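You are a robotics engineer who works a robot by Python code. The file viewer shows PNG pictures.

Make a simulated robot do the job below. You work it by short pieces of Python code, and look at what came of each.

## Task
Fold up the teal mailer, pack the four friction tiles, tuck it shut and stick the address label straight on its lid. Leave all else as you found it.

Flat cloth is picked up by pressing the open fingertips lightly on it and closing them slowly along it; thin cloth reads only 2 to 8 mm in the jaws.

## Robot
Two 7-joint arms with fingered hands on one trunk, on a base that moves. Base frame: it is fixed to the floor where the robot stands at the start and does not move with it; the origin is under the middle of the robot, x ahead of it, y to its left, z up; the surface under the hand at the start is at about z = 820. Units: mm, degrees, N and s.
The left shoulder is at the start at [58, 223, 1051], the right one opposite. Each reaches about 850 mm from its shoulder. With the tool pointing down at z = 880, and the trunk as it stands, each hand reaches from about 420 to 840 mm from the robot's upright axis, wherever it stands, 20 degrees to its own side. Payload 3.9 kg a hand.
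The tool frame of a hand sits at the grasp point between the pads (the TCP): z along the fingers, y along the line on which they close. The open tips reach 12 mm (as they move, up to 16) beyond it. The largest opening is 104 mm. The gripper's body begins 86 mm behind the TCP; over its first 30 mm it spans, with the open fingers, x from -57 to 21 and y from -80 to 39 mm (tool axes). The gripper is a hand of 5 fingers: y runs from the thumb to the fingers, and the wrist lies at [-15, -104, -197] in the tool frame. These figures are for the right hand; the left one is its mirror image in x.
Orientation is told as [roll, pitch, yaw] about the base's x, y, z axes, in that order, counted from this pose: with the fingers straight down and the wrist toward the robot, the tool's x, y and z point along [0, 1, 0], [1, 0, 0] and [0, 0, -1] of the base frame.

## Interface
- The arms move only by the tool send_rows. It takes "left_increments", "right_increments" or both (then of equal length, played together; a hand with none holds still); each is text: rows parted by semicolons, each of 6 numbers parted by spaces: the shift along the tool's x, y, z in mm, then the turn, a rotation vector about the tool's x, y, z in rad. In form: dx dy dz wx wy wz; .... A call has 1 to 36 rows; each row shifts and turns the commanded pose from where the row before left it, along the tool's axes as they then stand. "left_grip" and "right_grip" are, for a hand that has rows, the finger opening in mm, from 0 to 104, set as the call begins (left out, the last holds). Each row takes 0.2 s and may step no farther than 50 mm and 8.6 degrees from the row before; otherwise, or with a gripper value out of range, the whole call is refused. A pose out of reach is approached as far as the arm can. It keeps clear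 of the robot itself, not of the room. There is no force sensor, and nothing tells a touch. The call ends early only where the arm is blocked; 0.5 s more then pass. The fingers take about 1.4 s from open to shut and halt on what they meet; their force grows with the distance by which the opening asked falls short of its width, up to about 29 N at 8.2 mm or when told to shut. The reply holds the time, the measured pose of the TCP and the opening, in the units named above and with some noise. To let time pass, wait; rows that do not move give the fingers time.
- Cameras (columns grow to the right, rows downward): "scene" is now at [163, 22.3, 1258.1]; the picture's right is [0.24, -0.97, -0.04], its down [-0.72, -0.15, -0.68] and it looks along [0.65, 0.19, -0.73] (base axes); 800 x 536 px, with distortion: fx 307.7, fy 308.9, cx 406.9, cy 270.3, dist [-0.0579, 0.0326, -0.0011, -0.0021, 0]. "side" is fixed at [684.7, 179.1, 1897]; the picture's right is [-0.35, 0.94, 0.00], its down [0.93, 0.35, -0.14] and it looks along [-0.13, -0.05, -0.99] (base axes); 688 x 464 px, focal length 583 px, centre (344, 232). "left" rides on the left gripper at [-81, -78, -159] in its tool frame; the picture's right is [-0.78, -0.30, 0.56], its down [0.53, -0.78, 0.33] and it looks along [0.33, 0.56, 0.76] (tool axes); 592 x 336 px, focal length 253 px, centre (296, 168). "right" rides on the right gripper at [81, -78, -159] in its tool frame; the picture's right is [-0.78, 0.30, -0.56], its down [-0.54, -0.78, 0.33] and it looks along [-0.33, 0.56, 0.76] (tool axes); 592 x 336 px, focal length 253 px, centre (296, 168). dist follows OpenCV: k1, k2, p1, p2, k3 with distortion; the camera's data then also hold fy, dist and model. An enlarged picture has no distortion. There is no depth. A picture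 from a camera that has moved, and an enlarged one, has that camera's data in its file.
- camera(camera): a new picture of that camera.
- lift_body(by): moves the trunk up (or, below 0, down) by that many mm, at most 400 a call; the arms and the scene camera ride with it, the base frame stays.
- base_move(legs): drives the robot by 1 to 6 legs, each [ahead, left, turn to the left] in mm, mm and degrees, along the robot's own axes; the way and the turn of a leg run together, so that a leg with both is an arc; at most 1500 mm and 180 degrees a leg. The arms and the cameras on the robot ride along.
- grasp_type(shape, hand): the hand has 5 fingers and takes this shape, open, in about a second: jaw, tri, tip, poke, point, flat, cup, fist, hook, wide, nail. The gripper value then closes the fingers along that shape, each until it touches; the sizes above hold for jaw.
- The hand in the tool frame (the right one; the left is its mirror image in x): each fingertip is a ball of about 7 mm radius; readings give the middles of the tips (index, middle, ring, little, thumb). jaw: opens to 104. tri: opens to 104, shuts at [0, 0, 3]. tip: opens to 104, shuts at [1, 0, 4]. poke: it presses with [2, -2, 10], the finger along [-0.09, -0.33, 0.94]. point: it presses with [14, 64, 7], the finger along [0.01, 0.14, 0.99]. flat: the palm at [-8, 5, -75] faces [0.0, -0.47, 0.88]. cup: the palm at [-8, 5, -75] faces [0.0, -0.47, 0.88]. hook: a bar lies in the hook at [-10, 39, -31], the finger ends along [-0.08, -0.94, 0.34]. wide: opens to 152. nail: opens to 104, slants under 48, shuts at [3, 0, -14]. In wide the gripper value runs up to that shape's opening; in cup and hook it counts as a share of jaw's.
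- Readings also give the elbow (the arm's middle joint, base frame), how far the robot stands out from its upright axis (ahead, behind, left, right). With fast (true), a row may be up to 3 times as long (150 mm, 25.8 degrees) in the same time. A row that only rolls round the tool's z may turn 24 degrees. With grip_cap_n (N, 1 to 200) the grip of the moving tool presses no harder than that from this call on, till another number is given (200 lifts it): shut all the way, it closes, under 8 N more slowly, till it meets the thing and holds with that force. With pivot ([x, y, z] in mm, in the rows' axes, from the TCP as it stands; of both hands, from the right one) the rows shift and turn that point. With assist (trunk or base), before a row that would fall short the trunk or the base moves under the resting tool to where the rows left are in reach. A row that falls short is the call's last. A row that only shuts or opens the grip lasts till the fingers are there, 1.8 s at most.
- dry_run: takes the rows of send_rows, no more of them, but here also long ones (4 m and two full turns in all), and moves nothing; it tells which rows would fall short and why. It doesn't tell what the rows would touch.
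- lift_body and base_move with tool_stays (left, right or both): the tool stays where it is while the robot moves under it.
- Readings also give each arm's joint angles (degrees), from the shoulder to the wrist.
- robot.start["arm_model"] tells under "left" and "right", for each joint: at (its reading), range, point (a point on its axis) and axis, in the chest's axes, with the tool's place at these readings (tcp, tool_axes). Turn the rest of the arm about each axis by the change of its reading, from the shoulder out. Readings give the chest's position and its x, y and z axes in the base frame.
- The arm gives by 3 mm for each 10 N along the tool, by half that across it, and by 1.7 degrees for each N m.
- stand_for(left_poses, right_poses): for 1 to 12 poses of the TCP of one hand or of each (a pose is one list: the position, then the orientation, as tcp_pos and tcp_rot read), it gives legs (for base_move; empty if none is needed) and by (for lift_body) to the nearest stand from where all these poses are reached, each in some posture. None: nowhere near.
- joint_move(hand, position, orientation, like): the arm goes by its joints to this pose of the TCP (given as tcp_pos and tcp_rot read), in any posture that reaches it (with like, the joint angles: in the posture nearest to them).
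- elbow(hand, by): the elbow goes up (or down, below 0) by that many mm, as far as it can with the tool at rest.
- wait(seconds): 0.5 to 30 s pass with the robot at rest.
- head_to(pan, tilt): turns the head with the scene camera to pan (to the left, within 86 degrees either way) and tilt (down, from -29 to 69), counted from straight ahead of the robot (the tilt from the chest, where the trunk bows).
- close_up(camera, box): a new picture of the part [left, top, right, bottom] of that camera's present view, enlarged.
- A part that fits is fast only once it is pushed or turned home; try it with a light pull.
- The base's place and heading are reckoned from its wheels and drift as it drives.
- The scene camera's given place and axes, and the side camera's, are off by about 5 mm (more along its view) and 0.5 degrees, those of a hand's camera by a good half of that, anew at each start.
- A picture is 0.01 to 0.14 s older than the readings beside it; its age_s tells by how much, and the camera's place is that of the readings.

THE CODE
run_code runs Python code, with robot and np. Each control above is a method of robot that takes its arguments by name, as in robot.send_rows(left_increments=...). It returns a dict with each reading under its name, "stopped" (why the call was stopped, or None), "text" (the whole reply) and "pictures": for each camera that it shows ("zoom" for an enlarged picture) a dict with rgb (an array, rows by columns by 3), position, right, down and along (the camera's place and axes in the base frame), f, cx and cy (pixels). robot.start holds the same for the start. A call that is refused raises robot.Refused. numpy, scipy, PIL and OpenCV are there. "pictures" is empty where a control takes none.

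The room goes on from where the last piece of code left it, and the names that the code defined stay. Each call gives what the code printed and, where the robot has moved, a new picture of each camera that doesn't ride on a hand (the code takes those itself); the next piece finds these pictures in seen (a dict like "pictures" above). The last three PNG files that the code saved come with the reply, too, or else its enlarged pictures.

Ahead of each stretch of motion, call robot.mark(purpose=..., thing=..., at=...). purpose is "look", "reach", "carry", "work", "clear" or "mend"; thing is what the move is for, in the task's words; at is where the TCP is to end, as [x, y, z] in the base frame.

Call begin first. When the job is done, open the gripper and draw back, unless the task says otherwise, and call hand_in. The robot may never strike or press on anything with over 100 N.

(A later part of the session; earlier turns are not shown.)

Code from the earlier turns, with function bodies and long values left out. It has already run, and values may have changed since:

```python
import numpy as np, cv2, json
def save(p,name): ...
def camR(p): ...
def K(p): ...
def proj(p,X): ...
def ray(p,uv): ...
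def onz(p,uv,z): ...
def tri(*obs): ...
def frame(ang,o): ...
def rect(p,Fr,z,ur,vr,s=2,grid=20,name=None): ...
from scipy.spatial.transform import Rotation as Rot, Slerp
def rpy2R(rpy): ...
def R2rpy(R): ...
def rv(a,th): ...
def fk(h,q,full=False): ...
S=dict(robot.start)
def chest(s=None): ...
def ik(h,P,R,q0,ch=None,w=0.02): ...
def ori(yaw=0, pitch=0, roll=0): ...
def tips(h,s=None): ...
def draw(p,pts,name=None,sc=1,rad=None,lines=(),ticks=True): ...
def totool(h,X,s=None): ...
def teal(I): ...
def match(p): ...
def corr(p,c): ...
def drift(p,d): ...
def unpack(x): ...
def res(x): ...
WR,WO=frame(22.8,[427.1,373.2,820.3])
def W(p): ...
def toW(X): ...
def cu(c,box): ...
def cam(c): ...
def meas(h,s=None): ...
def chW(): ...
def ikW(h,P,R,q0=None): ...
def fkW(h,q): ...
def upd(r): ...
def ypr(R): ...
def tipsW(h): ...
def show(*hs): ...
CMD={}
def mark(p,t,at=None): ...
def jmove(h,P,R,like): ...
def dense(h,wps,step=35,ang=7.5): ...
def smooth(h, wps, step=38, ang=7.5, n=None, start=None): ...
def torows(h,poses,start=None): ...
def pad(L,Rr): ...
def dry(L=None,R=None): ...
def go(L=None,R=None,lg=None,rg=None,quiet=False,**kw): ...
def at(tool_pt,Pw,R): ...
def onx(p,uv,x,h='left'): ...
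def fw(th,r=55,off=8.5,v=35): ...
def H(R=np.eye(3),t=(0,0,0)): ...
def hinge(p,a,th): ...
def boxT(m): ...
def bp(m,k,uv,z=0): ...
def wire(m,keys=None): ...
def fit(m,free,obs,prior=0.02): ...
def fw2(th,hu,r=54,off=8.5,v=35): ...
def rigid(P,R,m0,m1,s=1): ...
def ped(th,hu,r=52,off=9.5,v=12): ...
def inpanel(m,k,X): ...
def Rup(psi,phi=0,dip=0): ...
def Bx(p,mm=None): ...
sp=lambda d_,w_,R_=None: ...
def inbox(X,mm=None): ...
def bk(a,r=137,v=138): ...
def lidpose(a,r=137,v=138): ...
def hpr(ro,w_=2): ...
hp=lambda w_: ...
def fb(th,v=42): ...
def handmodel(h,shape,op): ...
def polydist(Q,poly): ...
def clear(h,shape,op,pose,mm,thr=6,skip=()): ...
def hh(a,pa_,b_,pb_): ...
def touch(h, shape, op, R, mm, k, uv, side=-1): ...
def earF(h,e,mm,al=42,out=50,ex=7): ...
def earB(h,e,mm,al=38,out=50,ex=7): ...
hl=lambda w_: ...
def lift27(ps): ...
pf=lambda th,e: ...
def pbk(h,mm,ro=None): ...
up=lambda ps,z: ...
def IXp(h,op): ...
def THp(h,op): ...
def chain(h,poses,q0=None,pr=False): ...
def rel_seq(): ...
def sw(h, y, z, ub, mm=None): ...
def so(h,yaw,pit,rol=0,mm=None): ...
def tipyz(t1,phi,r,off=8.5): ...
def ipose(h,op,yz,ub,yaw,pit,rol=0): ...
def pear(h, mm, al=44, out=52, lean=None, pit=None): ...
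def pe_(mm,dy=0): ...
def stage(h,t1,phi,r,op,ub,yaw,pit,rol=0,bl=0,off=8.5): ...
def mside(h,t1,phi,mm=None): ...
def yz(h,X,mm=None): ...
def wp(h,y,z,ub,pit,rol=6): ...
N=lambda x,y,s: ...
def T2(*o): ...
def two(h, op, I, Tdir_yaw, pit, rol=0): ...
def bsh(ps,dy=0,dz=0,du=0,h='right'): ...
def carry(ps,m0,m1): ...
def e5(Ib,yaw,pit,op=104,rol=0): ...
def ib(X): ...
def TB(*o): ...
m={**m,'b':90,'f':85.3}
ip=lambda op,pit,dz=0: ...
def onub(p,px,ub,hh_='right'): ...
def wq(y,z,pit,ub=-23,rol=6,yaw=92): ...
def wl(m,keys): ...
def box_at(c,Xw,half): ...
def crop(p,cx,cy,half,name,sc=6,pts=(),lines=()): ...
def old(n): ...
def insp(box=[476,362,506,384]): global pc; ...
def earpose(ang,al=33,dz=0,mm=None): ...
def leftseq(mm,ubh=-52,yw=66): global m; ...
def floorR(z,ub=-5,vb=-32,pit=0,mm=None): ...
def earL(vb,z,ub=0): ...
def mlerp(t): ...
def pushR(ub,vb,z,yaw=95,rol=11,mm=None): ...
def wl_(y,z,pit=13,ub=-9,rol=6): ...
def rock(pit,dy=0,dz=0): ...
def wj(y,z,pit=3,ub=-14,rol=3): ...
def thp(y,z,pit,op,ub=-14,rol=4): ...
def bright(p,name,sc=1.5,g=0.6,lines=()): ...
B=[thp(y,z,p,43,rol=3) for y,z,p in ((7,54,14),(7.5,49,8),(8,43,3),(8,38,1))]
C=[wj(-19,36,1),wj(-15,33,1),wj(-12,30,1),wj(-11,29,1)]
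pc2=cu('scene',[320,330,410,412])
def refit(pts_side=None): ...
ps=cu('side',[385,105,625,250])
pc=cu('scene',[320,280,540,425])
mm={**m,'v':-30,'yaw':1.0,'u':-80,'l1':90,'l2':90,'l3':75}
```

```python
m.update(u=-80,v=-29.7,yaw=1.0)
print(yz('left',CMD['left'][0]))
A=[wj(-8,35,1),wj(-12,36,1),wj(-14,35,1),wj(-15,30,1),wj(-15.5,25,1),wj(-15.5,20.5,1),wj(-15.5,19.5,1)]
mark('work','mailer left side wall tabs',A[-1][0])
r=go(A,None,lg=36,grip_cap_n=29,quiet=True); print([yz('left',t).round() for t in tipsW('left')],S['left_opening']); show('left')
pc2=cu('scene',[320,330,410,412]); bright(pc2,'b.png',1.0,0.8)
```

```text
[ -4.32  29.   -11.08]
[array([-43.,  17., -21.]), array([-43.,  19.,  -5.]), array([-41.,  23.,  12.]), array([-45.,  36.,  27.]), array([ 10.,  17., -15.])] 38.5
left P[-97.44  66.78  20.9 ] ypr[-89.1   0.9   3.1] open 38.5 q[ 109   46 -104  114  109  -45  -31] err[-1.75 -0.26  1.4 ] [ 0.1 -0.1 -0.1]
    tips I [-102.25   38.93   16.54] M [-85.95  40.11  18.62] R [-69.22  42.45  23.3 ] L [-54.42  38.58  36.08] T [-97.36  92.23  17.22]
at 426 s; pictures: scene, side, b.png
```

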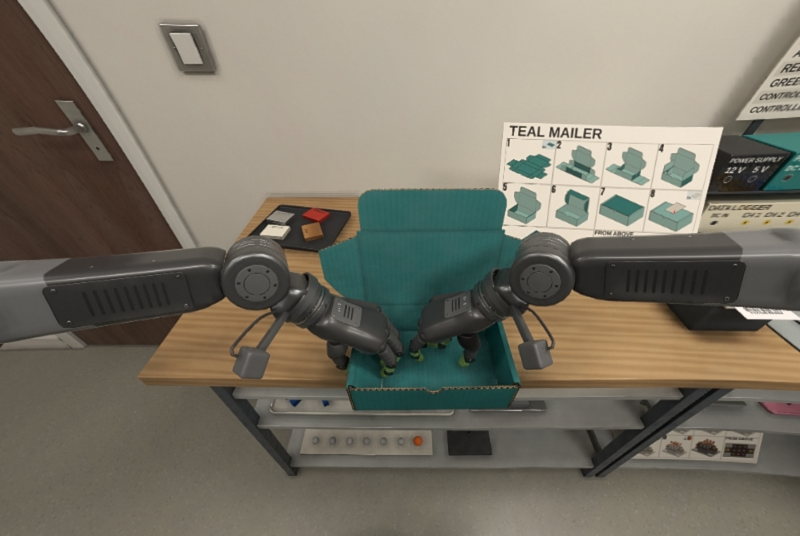

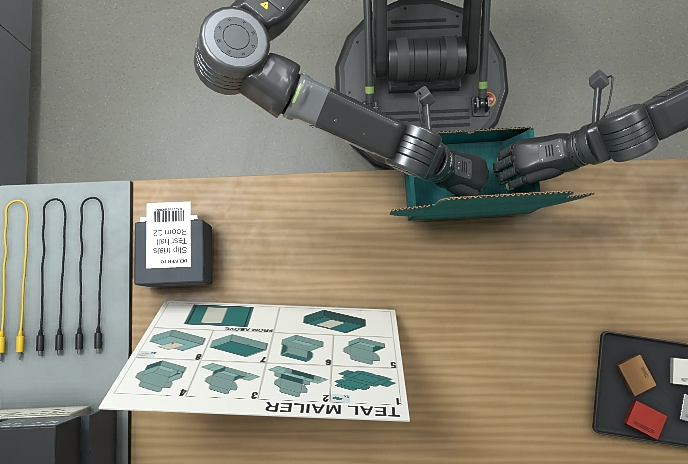

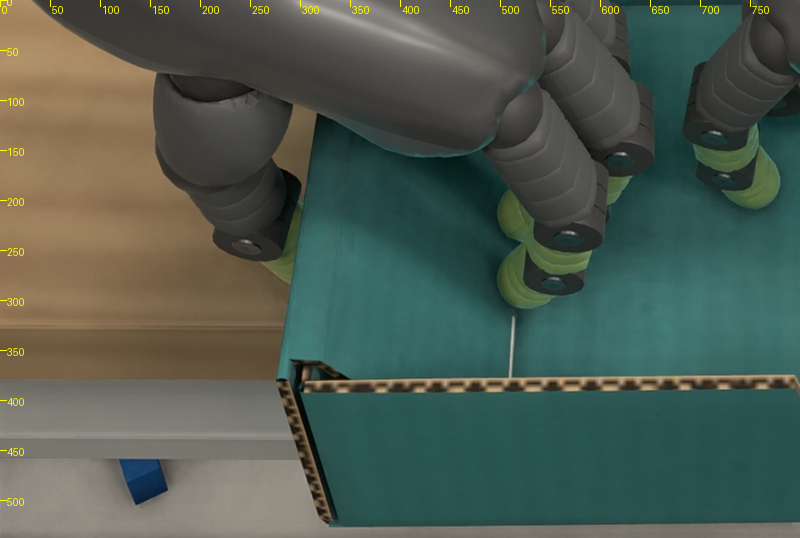

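```python
C=[wj(-8,20.5,1),wj(-5,21.5,2),wj(-4,22,3),wj(-3.5,22,3),wj(-3.5,22,3)]
r=go(C,None,lg=0,grip_cap_n=29); print([yz('left',t).round() for t in tipsW('left')],S['left_opening'],S['left_fingertips'])
pc2=cu('scene',[320,330,410,412]); bright(pc2,'b.png',1.0,0.8)
pc3=cu('scene',[340,362,384,394]); bright(pc3,'c.png',1.4,0.7)
```

```text
left P[-98.84  77.89  23.6 ] ypr[-89.3   2.7   3. ] open 25.7 q[ 107   49 -103  114  111  -45  -35] err[-2.94 -1.15  1.6 ] [ 0.3  0.  -0.3]
    tips I [-104.68   56.45   20.68] M [-88.5   56.68  21.33] R [-70.1   59.47  26.88] L [-56.    60.49  38.51] T [-99.28  91.65  20.43]
[array([-26.,  21., -23.]), array([-26.,  21.,  -7.]), array([-24.,  27.,  11.]), array([-23.,  39.,  26.]), array([  9.,  20., -17.])] 25.7 [[-6.3, 21.2, 3.6], [9.9, 21.2, 3.8], [28.6, 18.9, -0.9], [43.3, 18.6, -11.8], [-0.4, -13.9, 2.5]]
at 428 s; pictures: scene, side, b.png, c.png
```

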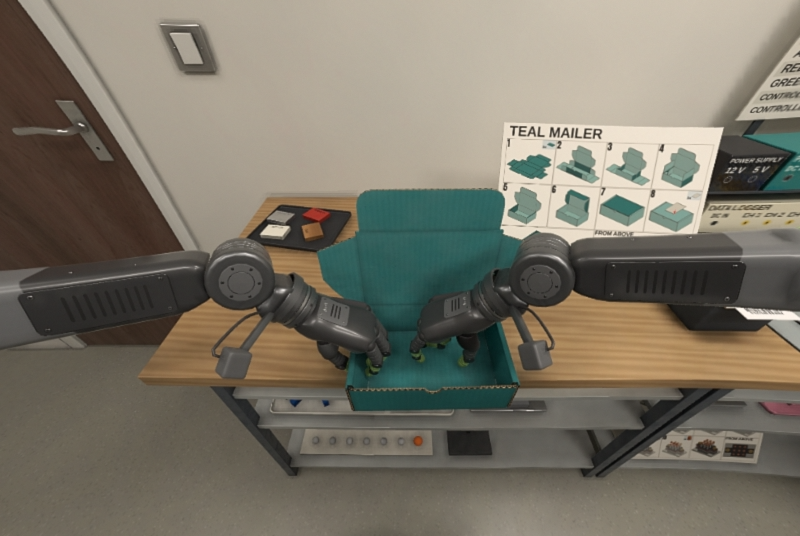

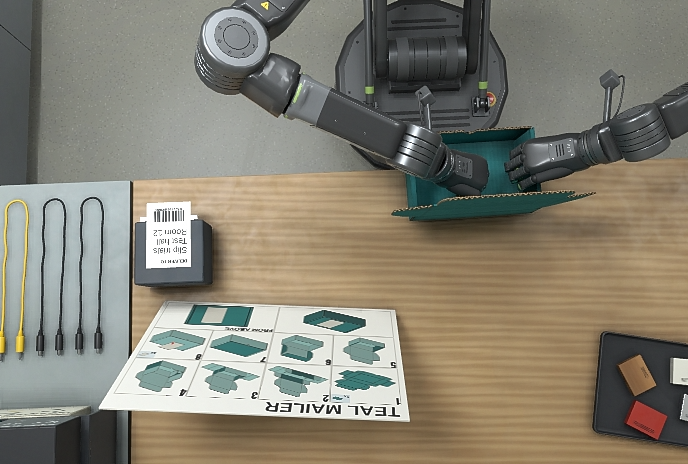

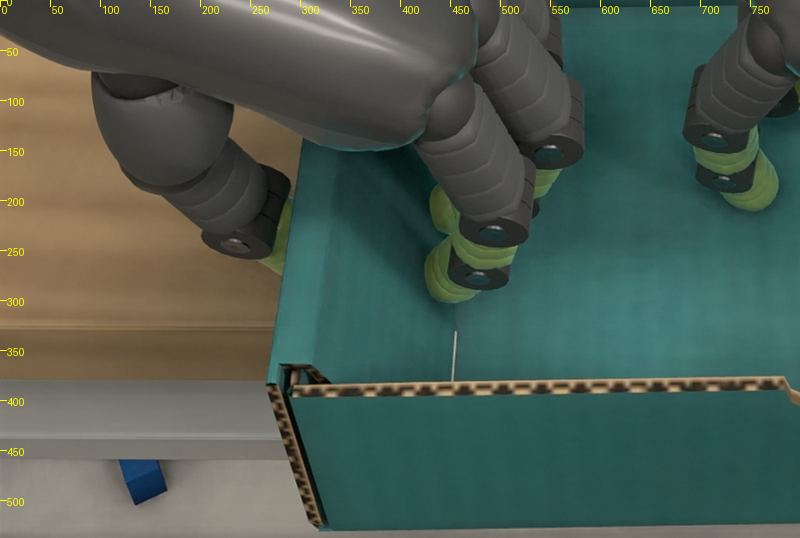

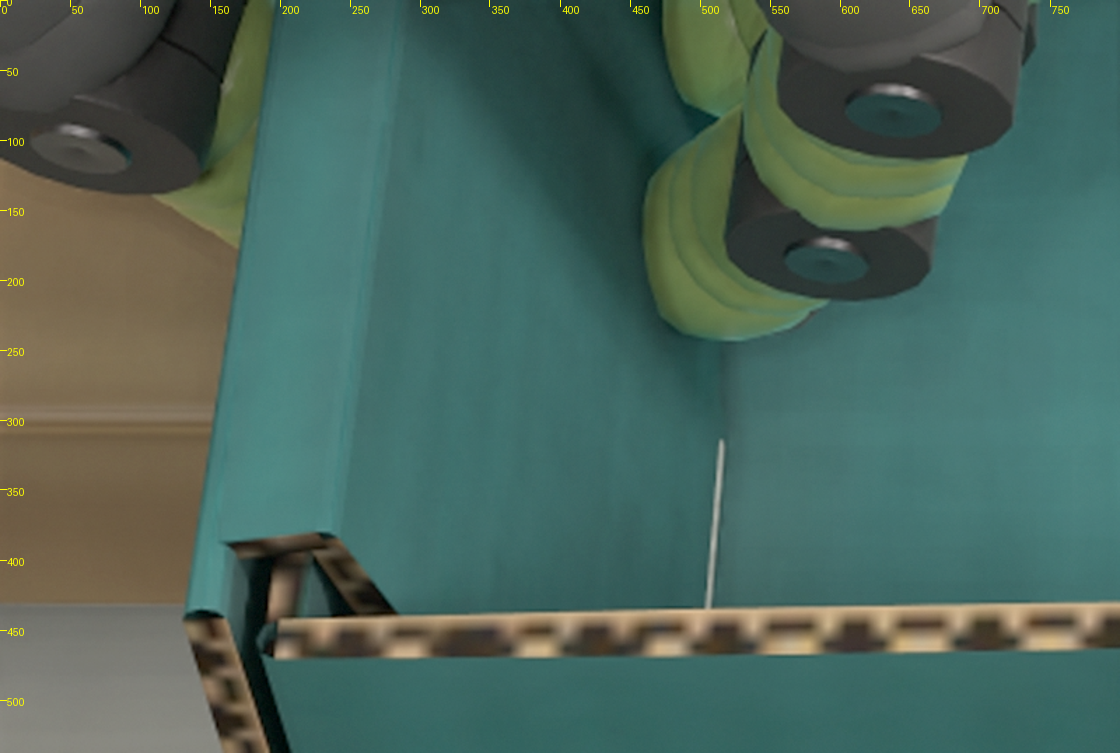

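```python
Pc,Rc=CMD['left']; th_t=np.array([-0.4,-13.9,2.5]); thW=Pc+Rc@th_t
def rockj(pit,dy=0,dz=0): return at(th_t,bsh((thW,Rc),dy,dz,0,'left')[0],so('left',90,pit,3))
L=[rockj(p,dy,dz) for p,dy,dz in ((6,-0.3,0.2),(9,-0.6,0.4),(12,-1,0.6),(15,-1.2,0.8),(18,-1.5,1),(18,-1.5,1),(18,-1.5,1))]
print(dry(L))
r=go(L,None,lg=0,grip_cap_n=200); print([yz('left',t).round() for t in tipsW('left')],S['left_opening'],S['left_fingertips'])
pc3=cu('scene',[340,362,384,394]); bright(pc3,'c.png',1.4,0.7)
```

```text
every row is in reach
left fingertips at the last pose, as now bent (base frame): [[305.0, 395.0, 850.0], [321.0, 402.0, 851.0], [335.0, 408.0, 856.0], [347.0, 417.0, 866.0], [303.0, 415.0, 845.0]]
left P[-98.75  81.21  24.5 ] ypr[-89.4  17.2   2.7] open 8.4 q[ 96  56 -95 114 123 -40 -52] err[-2.85  2.36 -1.95] [ 0.8   0.3  -0.49]
    tips I [-106.7    68.31   23.67] M [-87.81  70.26  25.63] R [-71.67  69.12  30.18] L [-55.94  73.11  41.2 ] T [-100.05   88.19   20.7 ]
[array([-14.,  24., -25.]), array([-12.,  26.,  -6.]), array([-14.,  30.,  10.]), array([-10.,  41.,  26.]), array([  6.,  21., -18.])] 8.4 [[-8.3, 12.0, 4.2], [10.7, 10.9, 2.7], [27.0, 13.5, -0.5], [43.3, 13.1, -11.4], [-1.3, -7.8, 1.5]]
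at 430 s; pictures: scene, side, c.png
```

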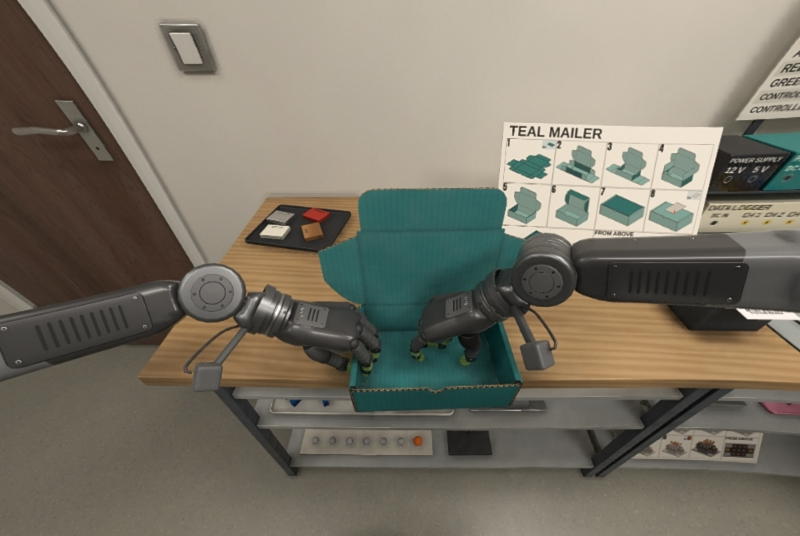

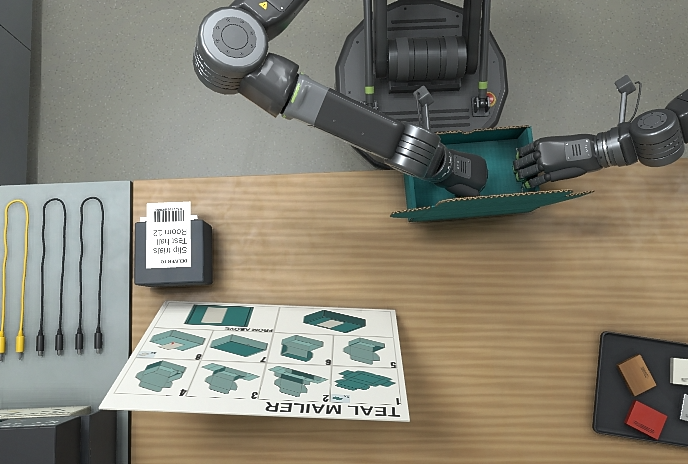

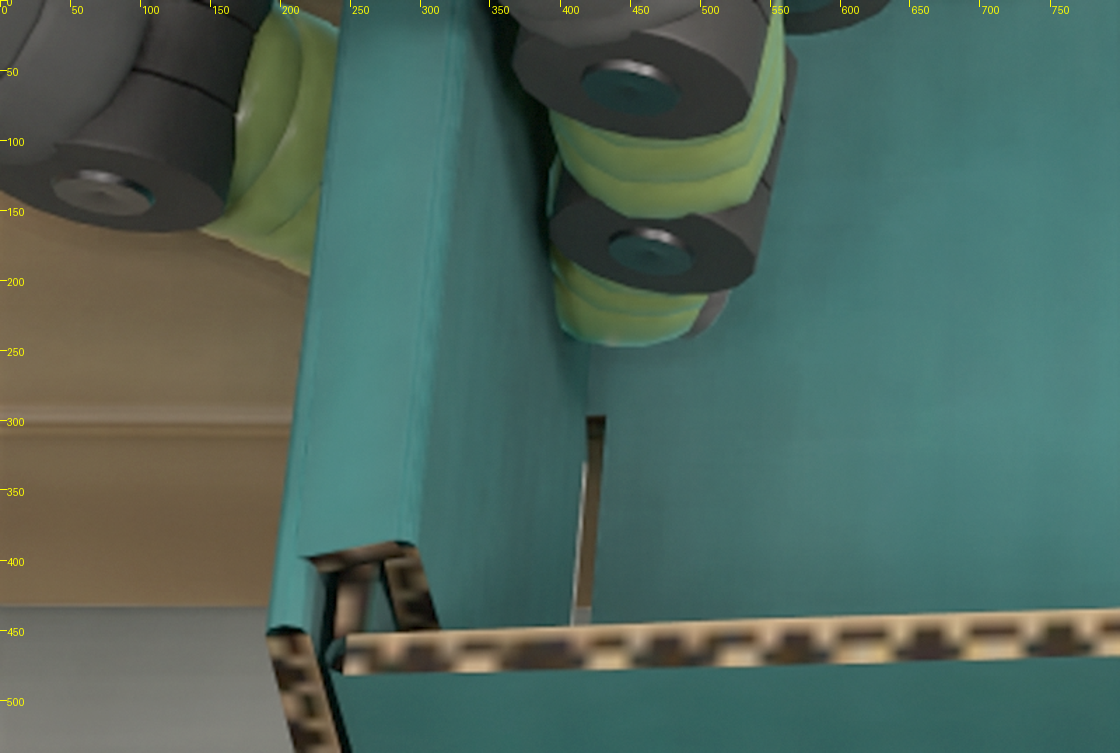

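```python
pc3=cu('scene',[348,372,378,394]); bright(pc3,'b.png',1.4,0.7)
L=[rockj(p,dy,dz) for p,dy,dz in ((14,-1,-2),(10,-1,-5),(6,-1,-8),(3,-1,-10),(3,-1,-10))]
mark('work','mailer left side wall tabs',L[-1][0])
r=go(L,None); print([yz('left',t).round() for t in tipsW('left')],S['left_opening'],S['left_fingertips'])
pc3=cu('scene',[348,372,378,394]); bright(pc3,'c.png',1.4,0.7)
```

```text
left P[-98.38  79.76  21.2 ] ypr[-89.    3.5   3.1] open 9.5 q[ 107   49 -103  114  111  -45  -35] err[-2.5   1.72  9.2 ] [-0.5  -0.11  0.01]
    tips I [-103.33   69.77   18.32] M [-87.54  69.31  21.02] R [-71.09  69.5   24.23] L [-56.91  69.58  36.25] T [-98.29  87.5   18.33]
[array([-13.,  18., -22.]), array([-13.,  21.,  -6.]), array([-13.,  24.,  11.]), array([-14.,  36.,  25.]), array([  5.,  18., -16.])] 9.5 [[-5.3, 9.7, 3.2], [10.6, 10.6, 1.4], [27.2, 10.9, -0.9], [42.0, 11.8, -12.1], [0.1, -7.9, 2.4]]
at 432 s; pictures: scene, side, b.png, c.png
```

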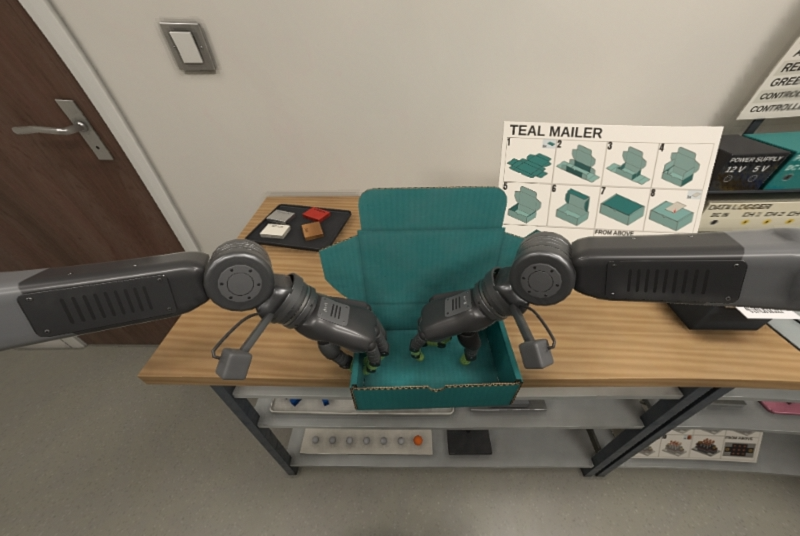

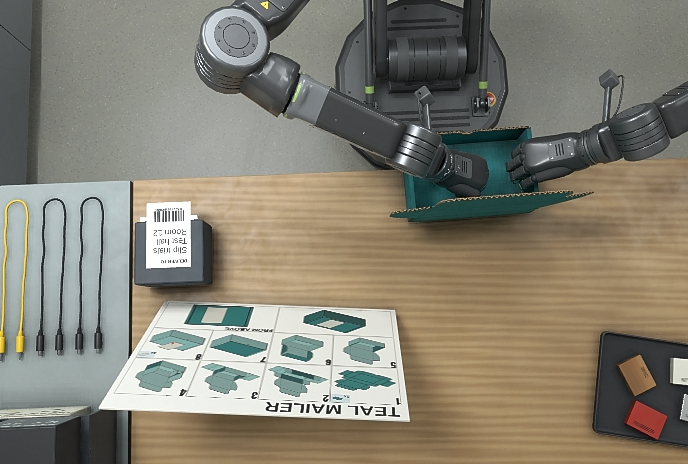

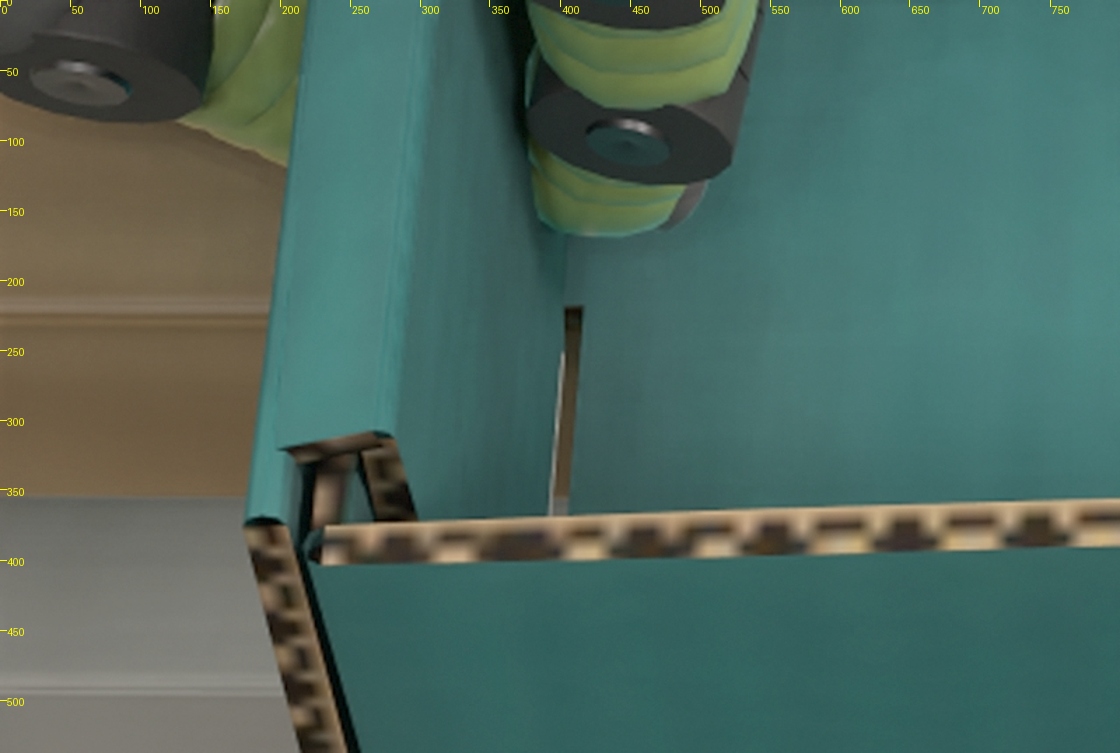

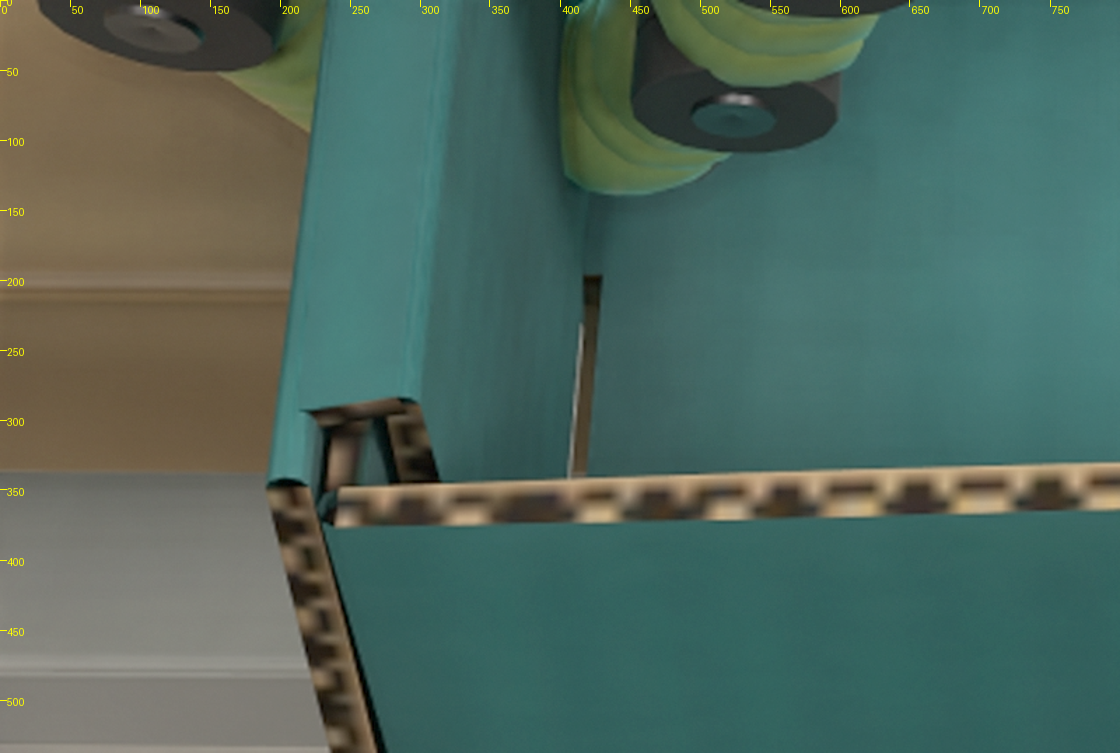

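```python
pt=cu('side',[578,320,688,450]); draw(pt,[],'a.png',sc=1.5)
pt2=cu('scene',[240,190,360,260]); draw(pt2,[],'b.png',sc=1.3)
pb=cu('scene',[495,115,730,275]); draw(pb,[],'c.png',sc=1.4)
```

```text
at 432 s; pictures: a.png, b.png, c.png
```

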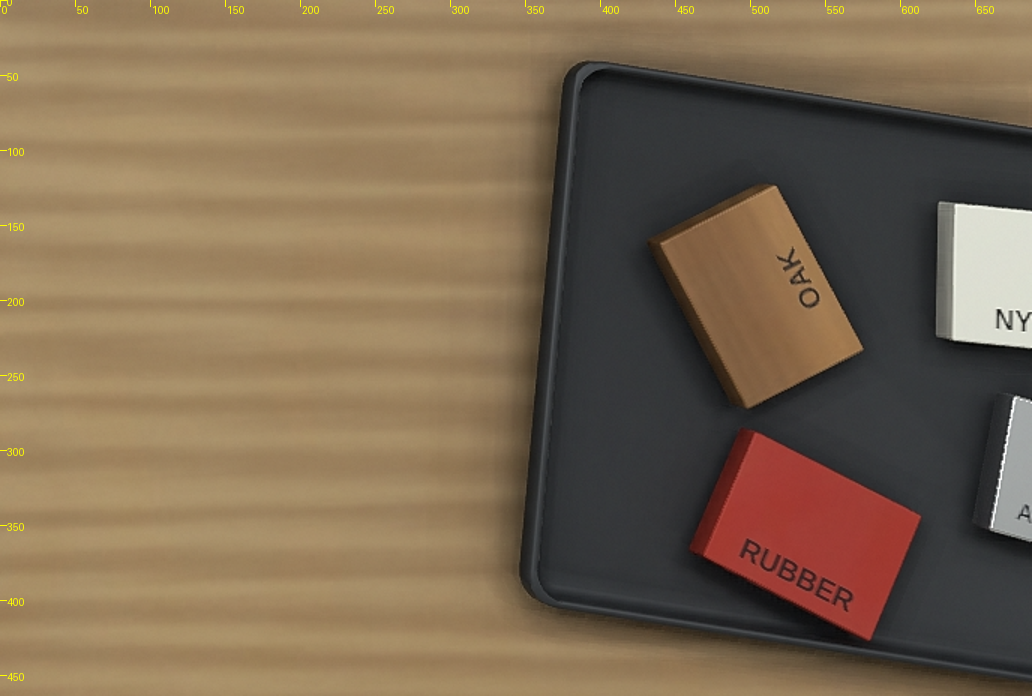

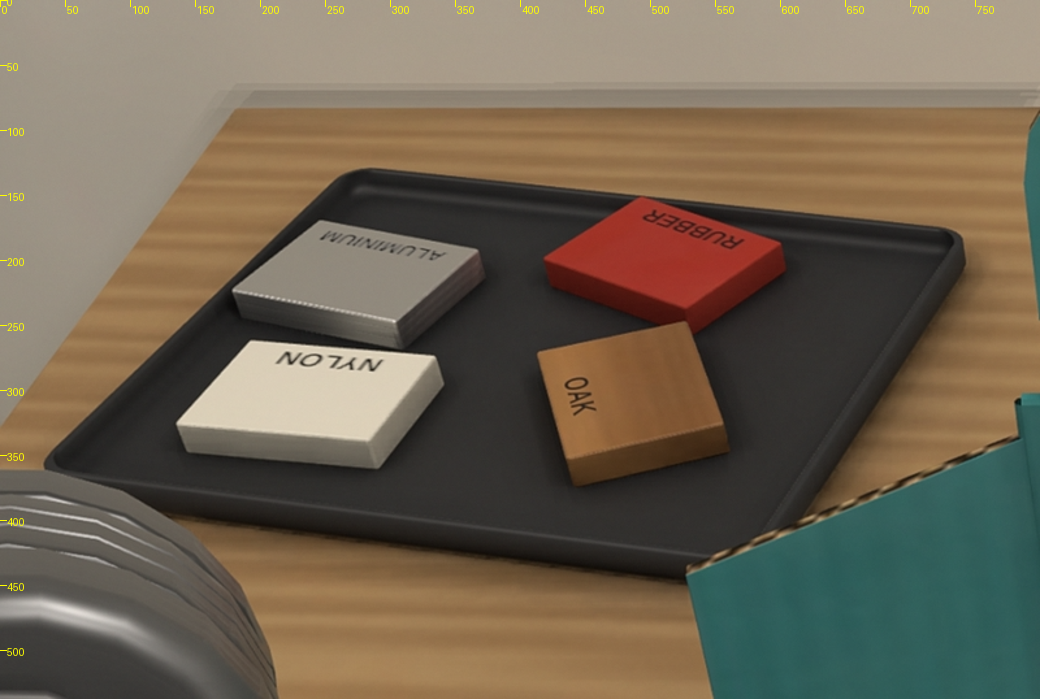

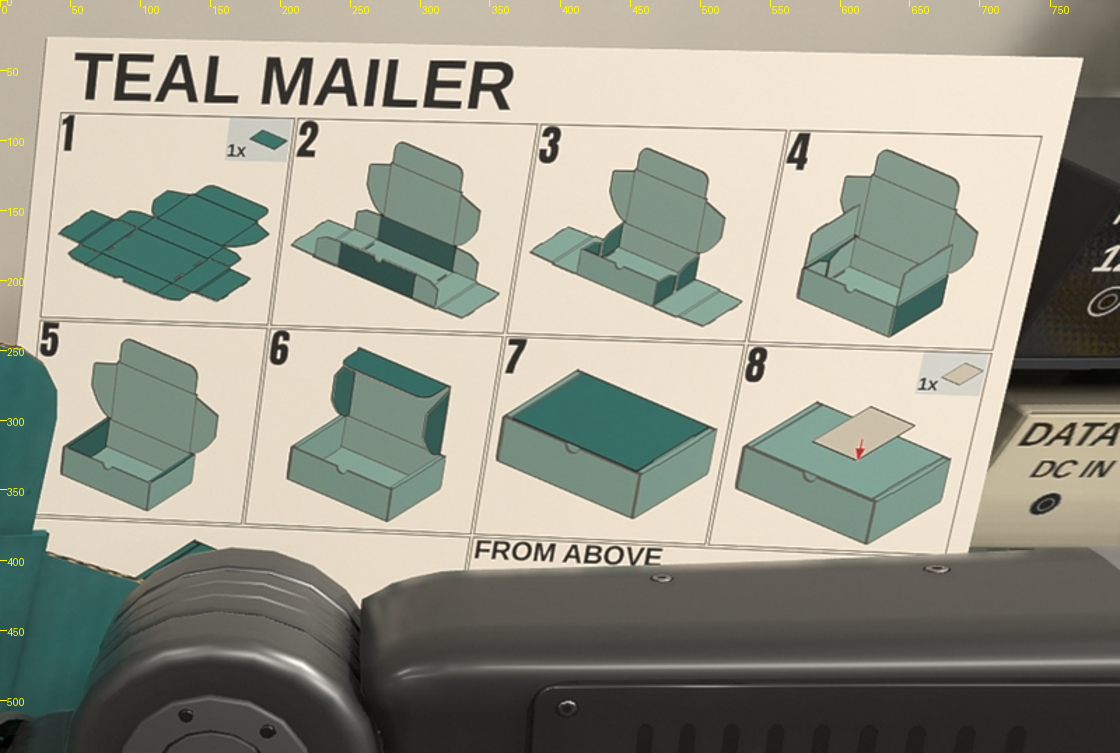

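```python
a=1.5;b=1.3
def T3(p1,x1,p2,x2):
    r=tri((p1,np.array(x1,float)),(p2,np.array(x2,float))); return r
for nm,s1,s2 in (('oak',(661,244),(725,425)),('oak',(777,186),(569,460)),('oak',(864,350),(538,353)),('oak',(748,408),(687,321)),('rub',(756,431),(688,311)),('rub',(921,516),(543,260)),('rub',(871,640),(642,196)),('rub',(703,554),(781,244)),('nyl',(954,203),(370,442)),('nyl',(953,340),(436,355)),('alu',(1015,396),(395,321)),('alu',(992,529),(479,250))):
    r=T3(pt,np.array(s1)/a,pt2,np.array(s2)/b); print(nm,toW(r[0]) if isinstance(r,tuple) else toW(r), r[1] if isinstance(r,tuple) else '')
pd=cu('side',[115,190,235,300]); draw(pd,[],'a.png',sc=1.5)
pb2=cu('side',[150,295,400,350]); draw(pb2,[],'b.png',sc=1.5)
pd2=cu('scene',[650,270,800,345]); draw(pd2,[],'c.png',sc=1.3)
```

```text
oak [273.42 217.43  14.28] [0.3, 0.3]
oak [256.07 258.35  14.15] [0.4, 0.4]
oak [310.54 281.55  14.57] [0.1, 0.1]
oak [327.55 240.48  15.13] [0.2, 0.2]
rub [335.21 242.49  14.02] [0.5, 0.5]
rub [364.61 294.64  14.08] [0.1, 0.1]
rub [402.95 272.59  15.2 ] [0.3, 0.3]
rub [373.65 220.94  14.58] [0.0, 0.0]
nyl [264.   317.33  14.55] [0.0, 0.0]
nyl [308.44 311.43  15.13] [0.1, 0.1]
alu [327.32 329.79  15.11] [0.0, 0.0]
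alu [369.55 316.65  14.92] [0.4, 0.4]
at 432 s; pictures: a.png, b.png, c.png
```

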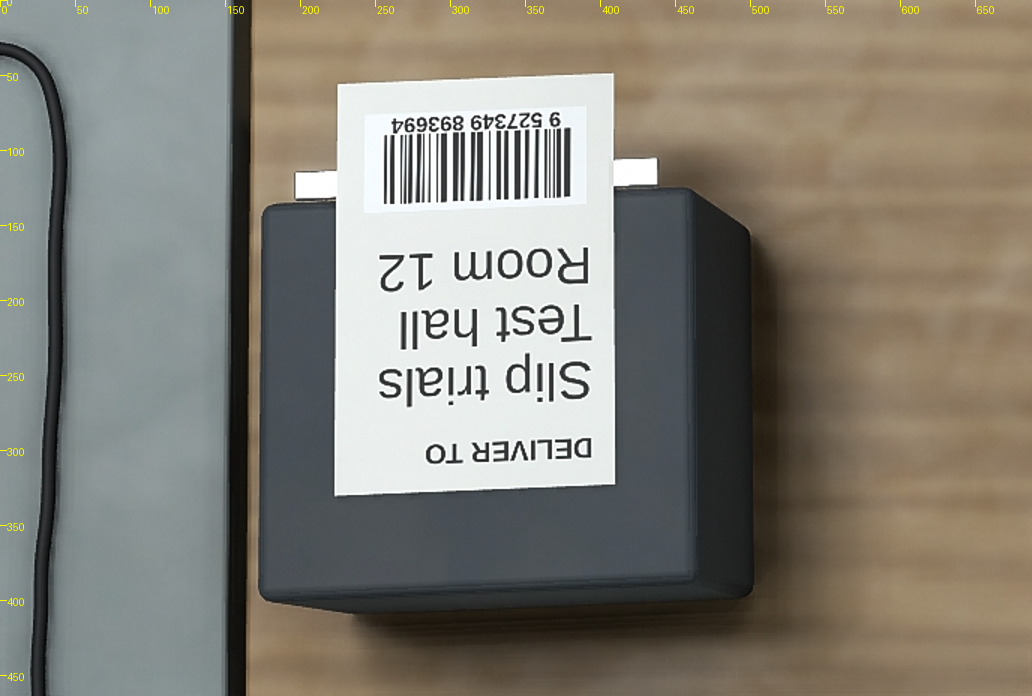

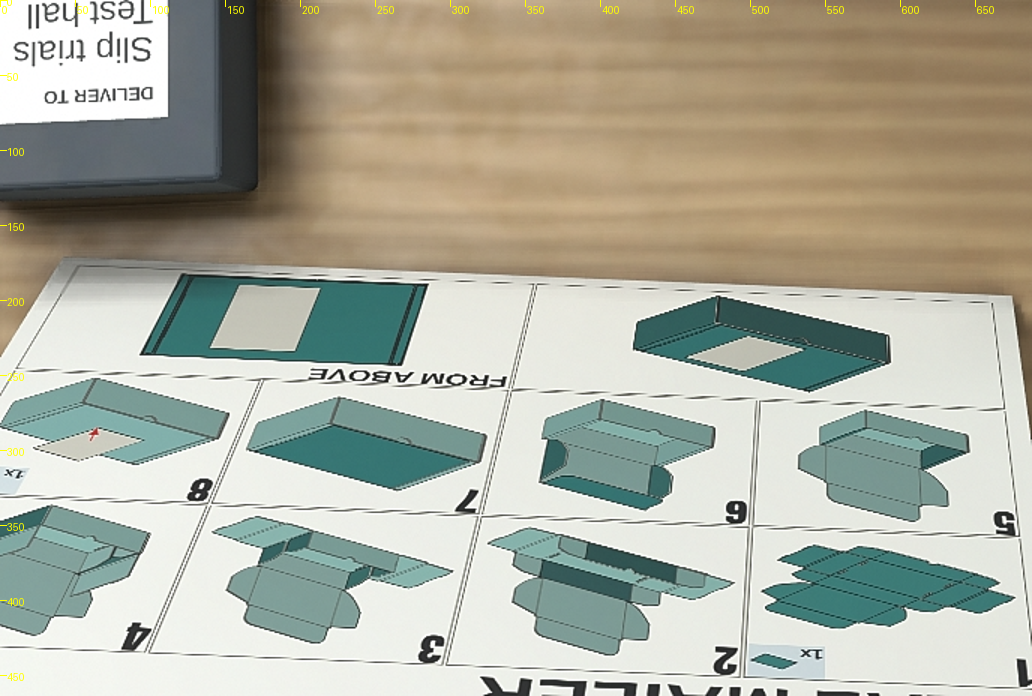

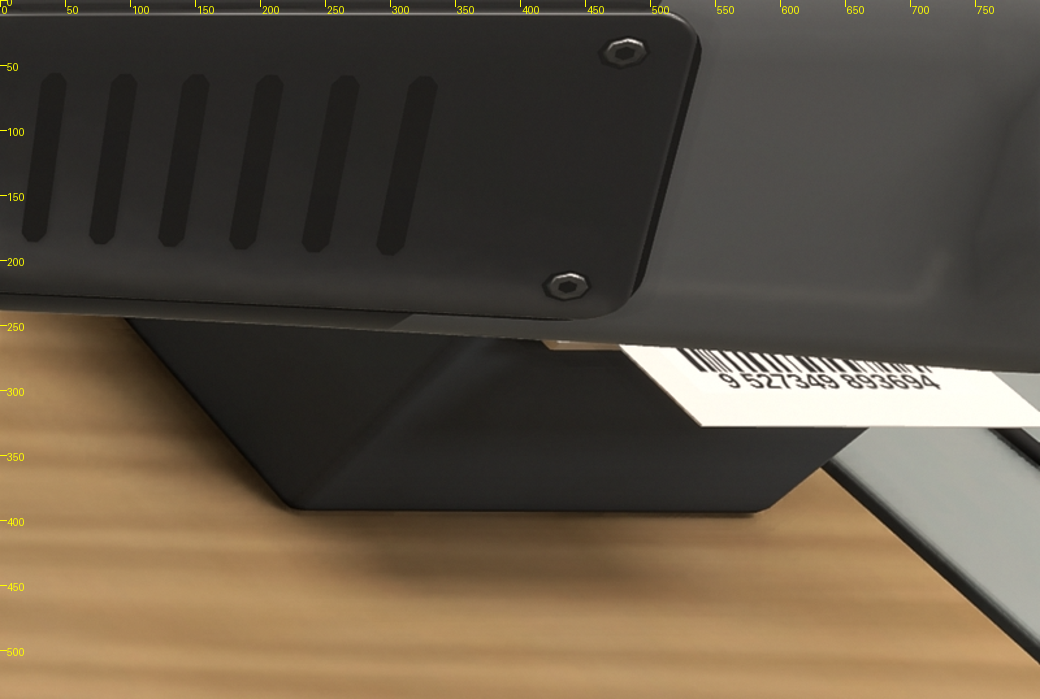

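```python
b=1.3
def onW(p,px,z): return toW(onz(p,np.array(px,float),820.3+z))
TP={'oak':[(725,425),(569,460),(538,353),(687,321)],'rubber':[(688,311),(543,260),(642,196),(781,244)],'nylon':[(370,442),(177,424),(250,341),(436,355)],'alu':[(395,321),(232,290),(321,220),(479,250)]}
TILE={}
for k,pts in TP.items():
    Q=np.array([onW(pt2,np.array(x)/b,14.6) for x in pts])[:,:2]; c=Q.mean(0); e1=(Q[1]-Q[0]+Q[2]-Q[3])/2; e2=(Q[3]-Q[0]+Q[2]-Q[1])/2
    sh=e1 if np.linalg.norm(e1)<np.linalg.norm(e2) else e2; ang=(np.degrees(np.arctan2(sh[1],sh[0]))+90)%180-90
    TILE[k]=(c,ang); print(k,c,round(ang,1),np.linalg.norm(e1).round(1),np.linalg.norm(e2).round(1))
print('rim',[onW(pt2,np.array(x)/b,12).round() for x in ((47,460),(355,170),(962,232),(790,555))])
def asPose(P,R):
    Rb=WR@R; R0=np.array([[0,1,0],[1,0,0],[0,0,-1.]]).T; e=Rot.from_matrix(Rb@R0.T).as_euler('xyz',degrees=True); return [float(x) for x in W(np.array(P,float))]+[float(x) for x in e]
print(asPose(*meas('left')),S['left_tcp_pos'],S['left_tcp_rot'])
lp=[asPose([*c,z],ori(a_,0,0)) for c,a_ in TILE.values() for z in (16,60)]+[asPose([90,66,18],ori(0,0,0)),asPose([90,-6,18],ori(0,0,0))]
print(robot.stand_for(left_poses=lp)['text'])
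```

```text
oak [291.68 249.14] -66.6 44.5 60.3
rubber [368.79 257.37] -28.0 60.2 45.1
nylon [290.74 344.13] -7.1 59.6 45.0
alu [358.05 351.6 ] -18.0 59.4 44.3
rim [array([258., 409.,  12.]), array([426., 375.,  12.]), array([385., 165.,  12.]), array([214., 187.,  12.])]
[305.5, 408.6, 841.5, 3.0999999999999917, -3.499999999999986, -66.2] [305.5, 408.6, 841.5] [3.1, -3.5, -66.2]
legs: [[150.0, 75.0, 0.0], [0.0, 0.0, -30.0]]
by: 0.0
at 432 s; pictures: scene, side
```

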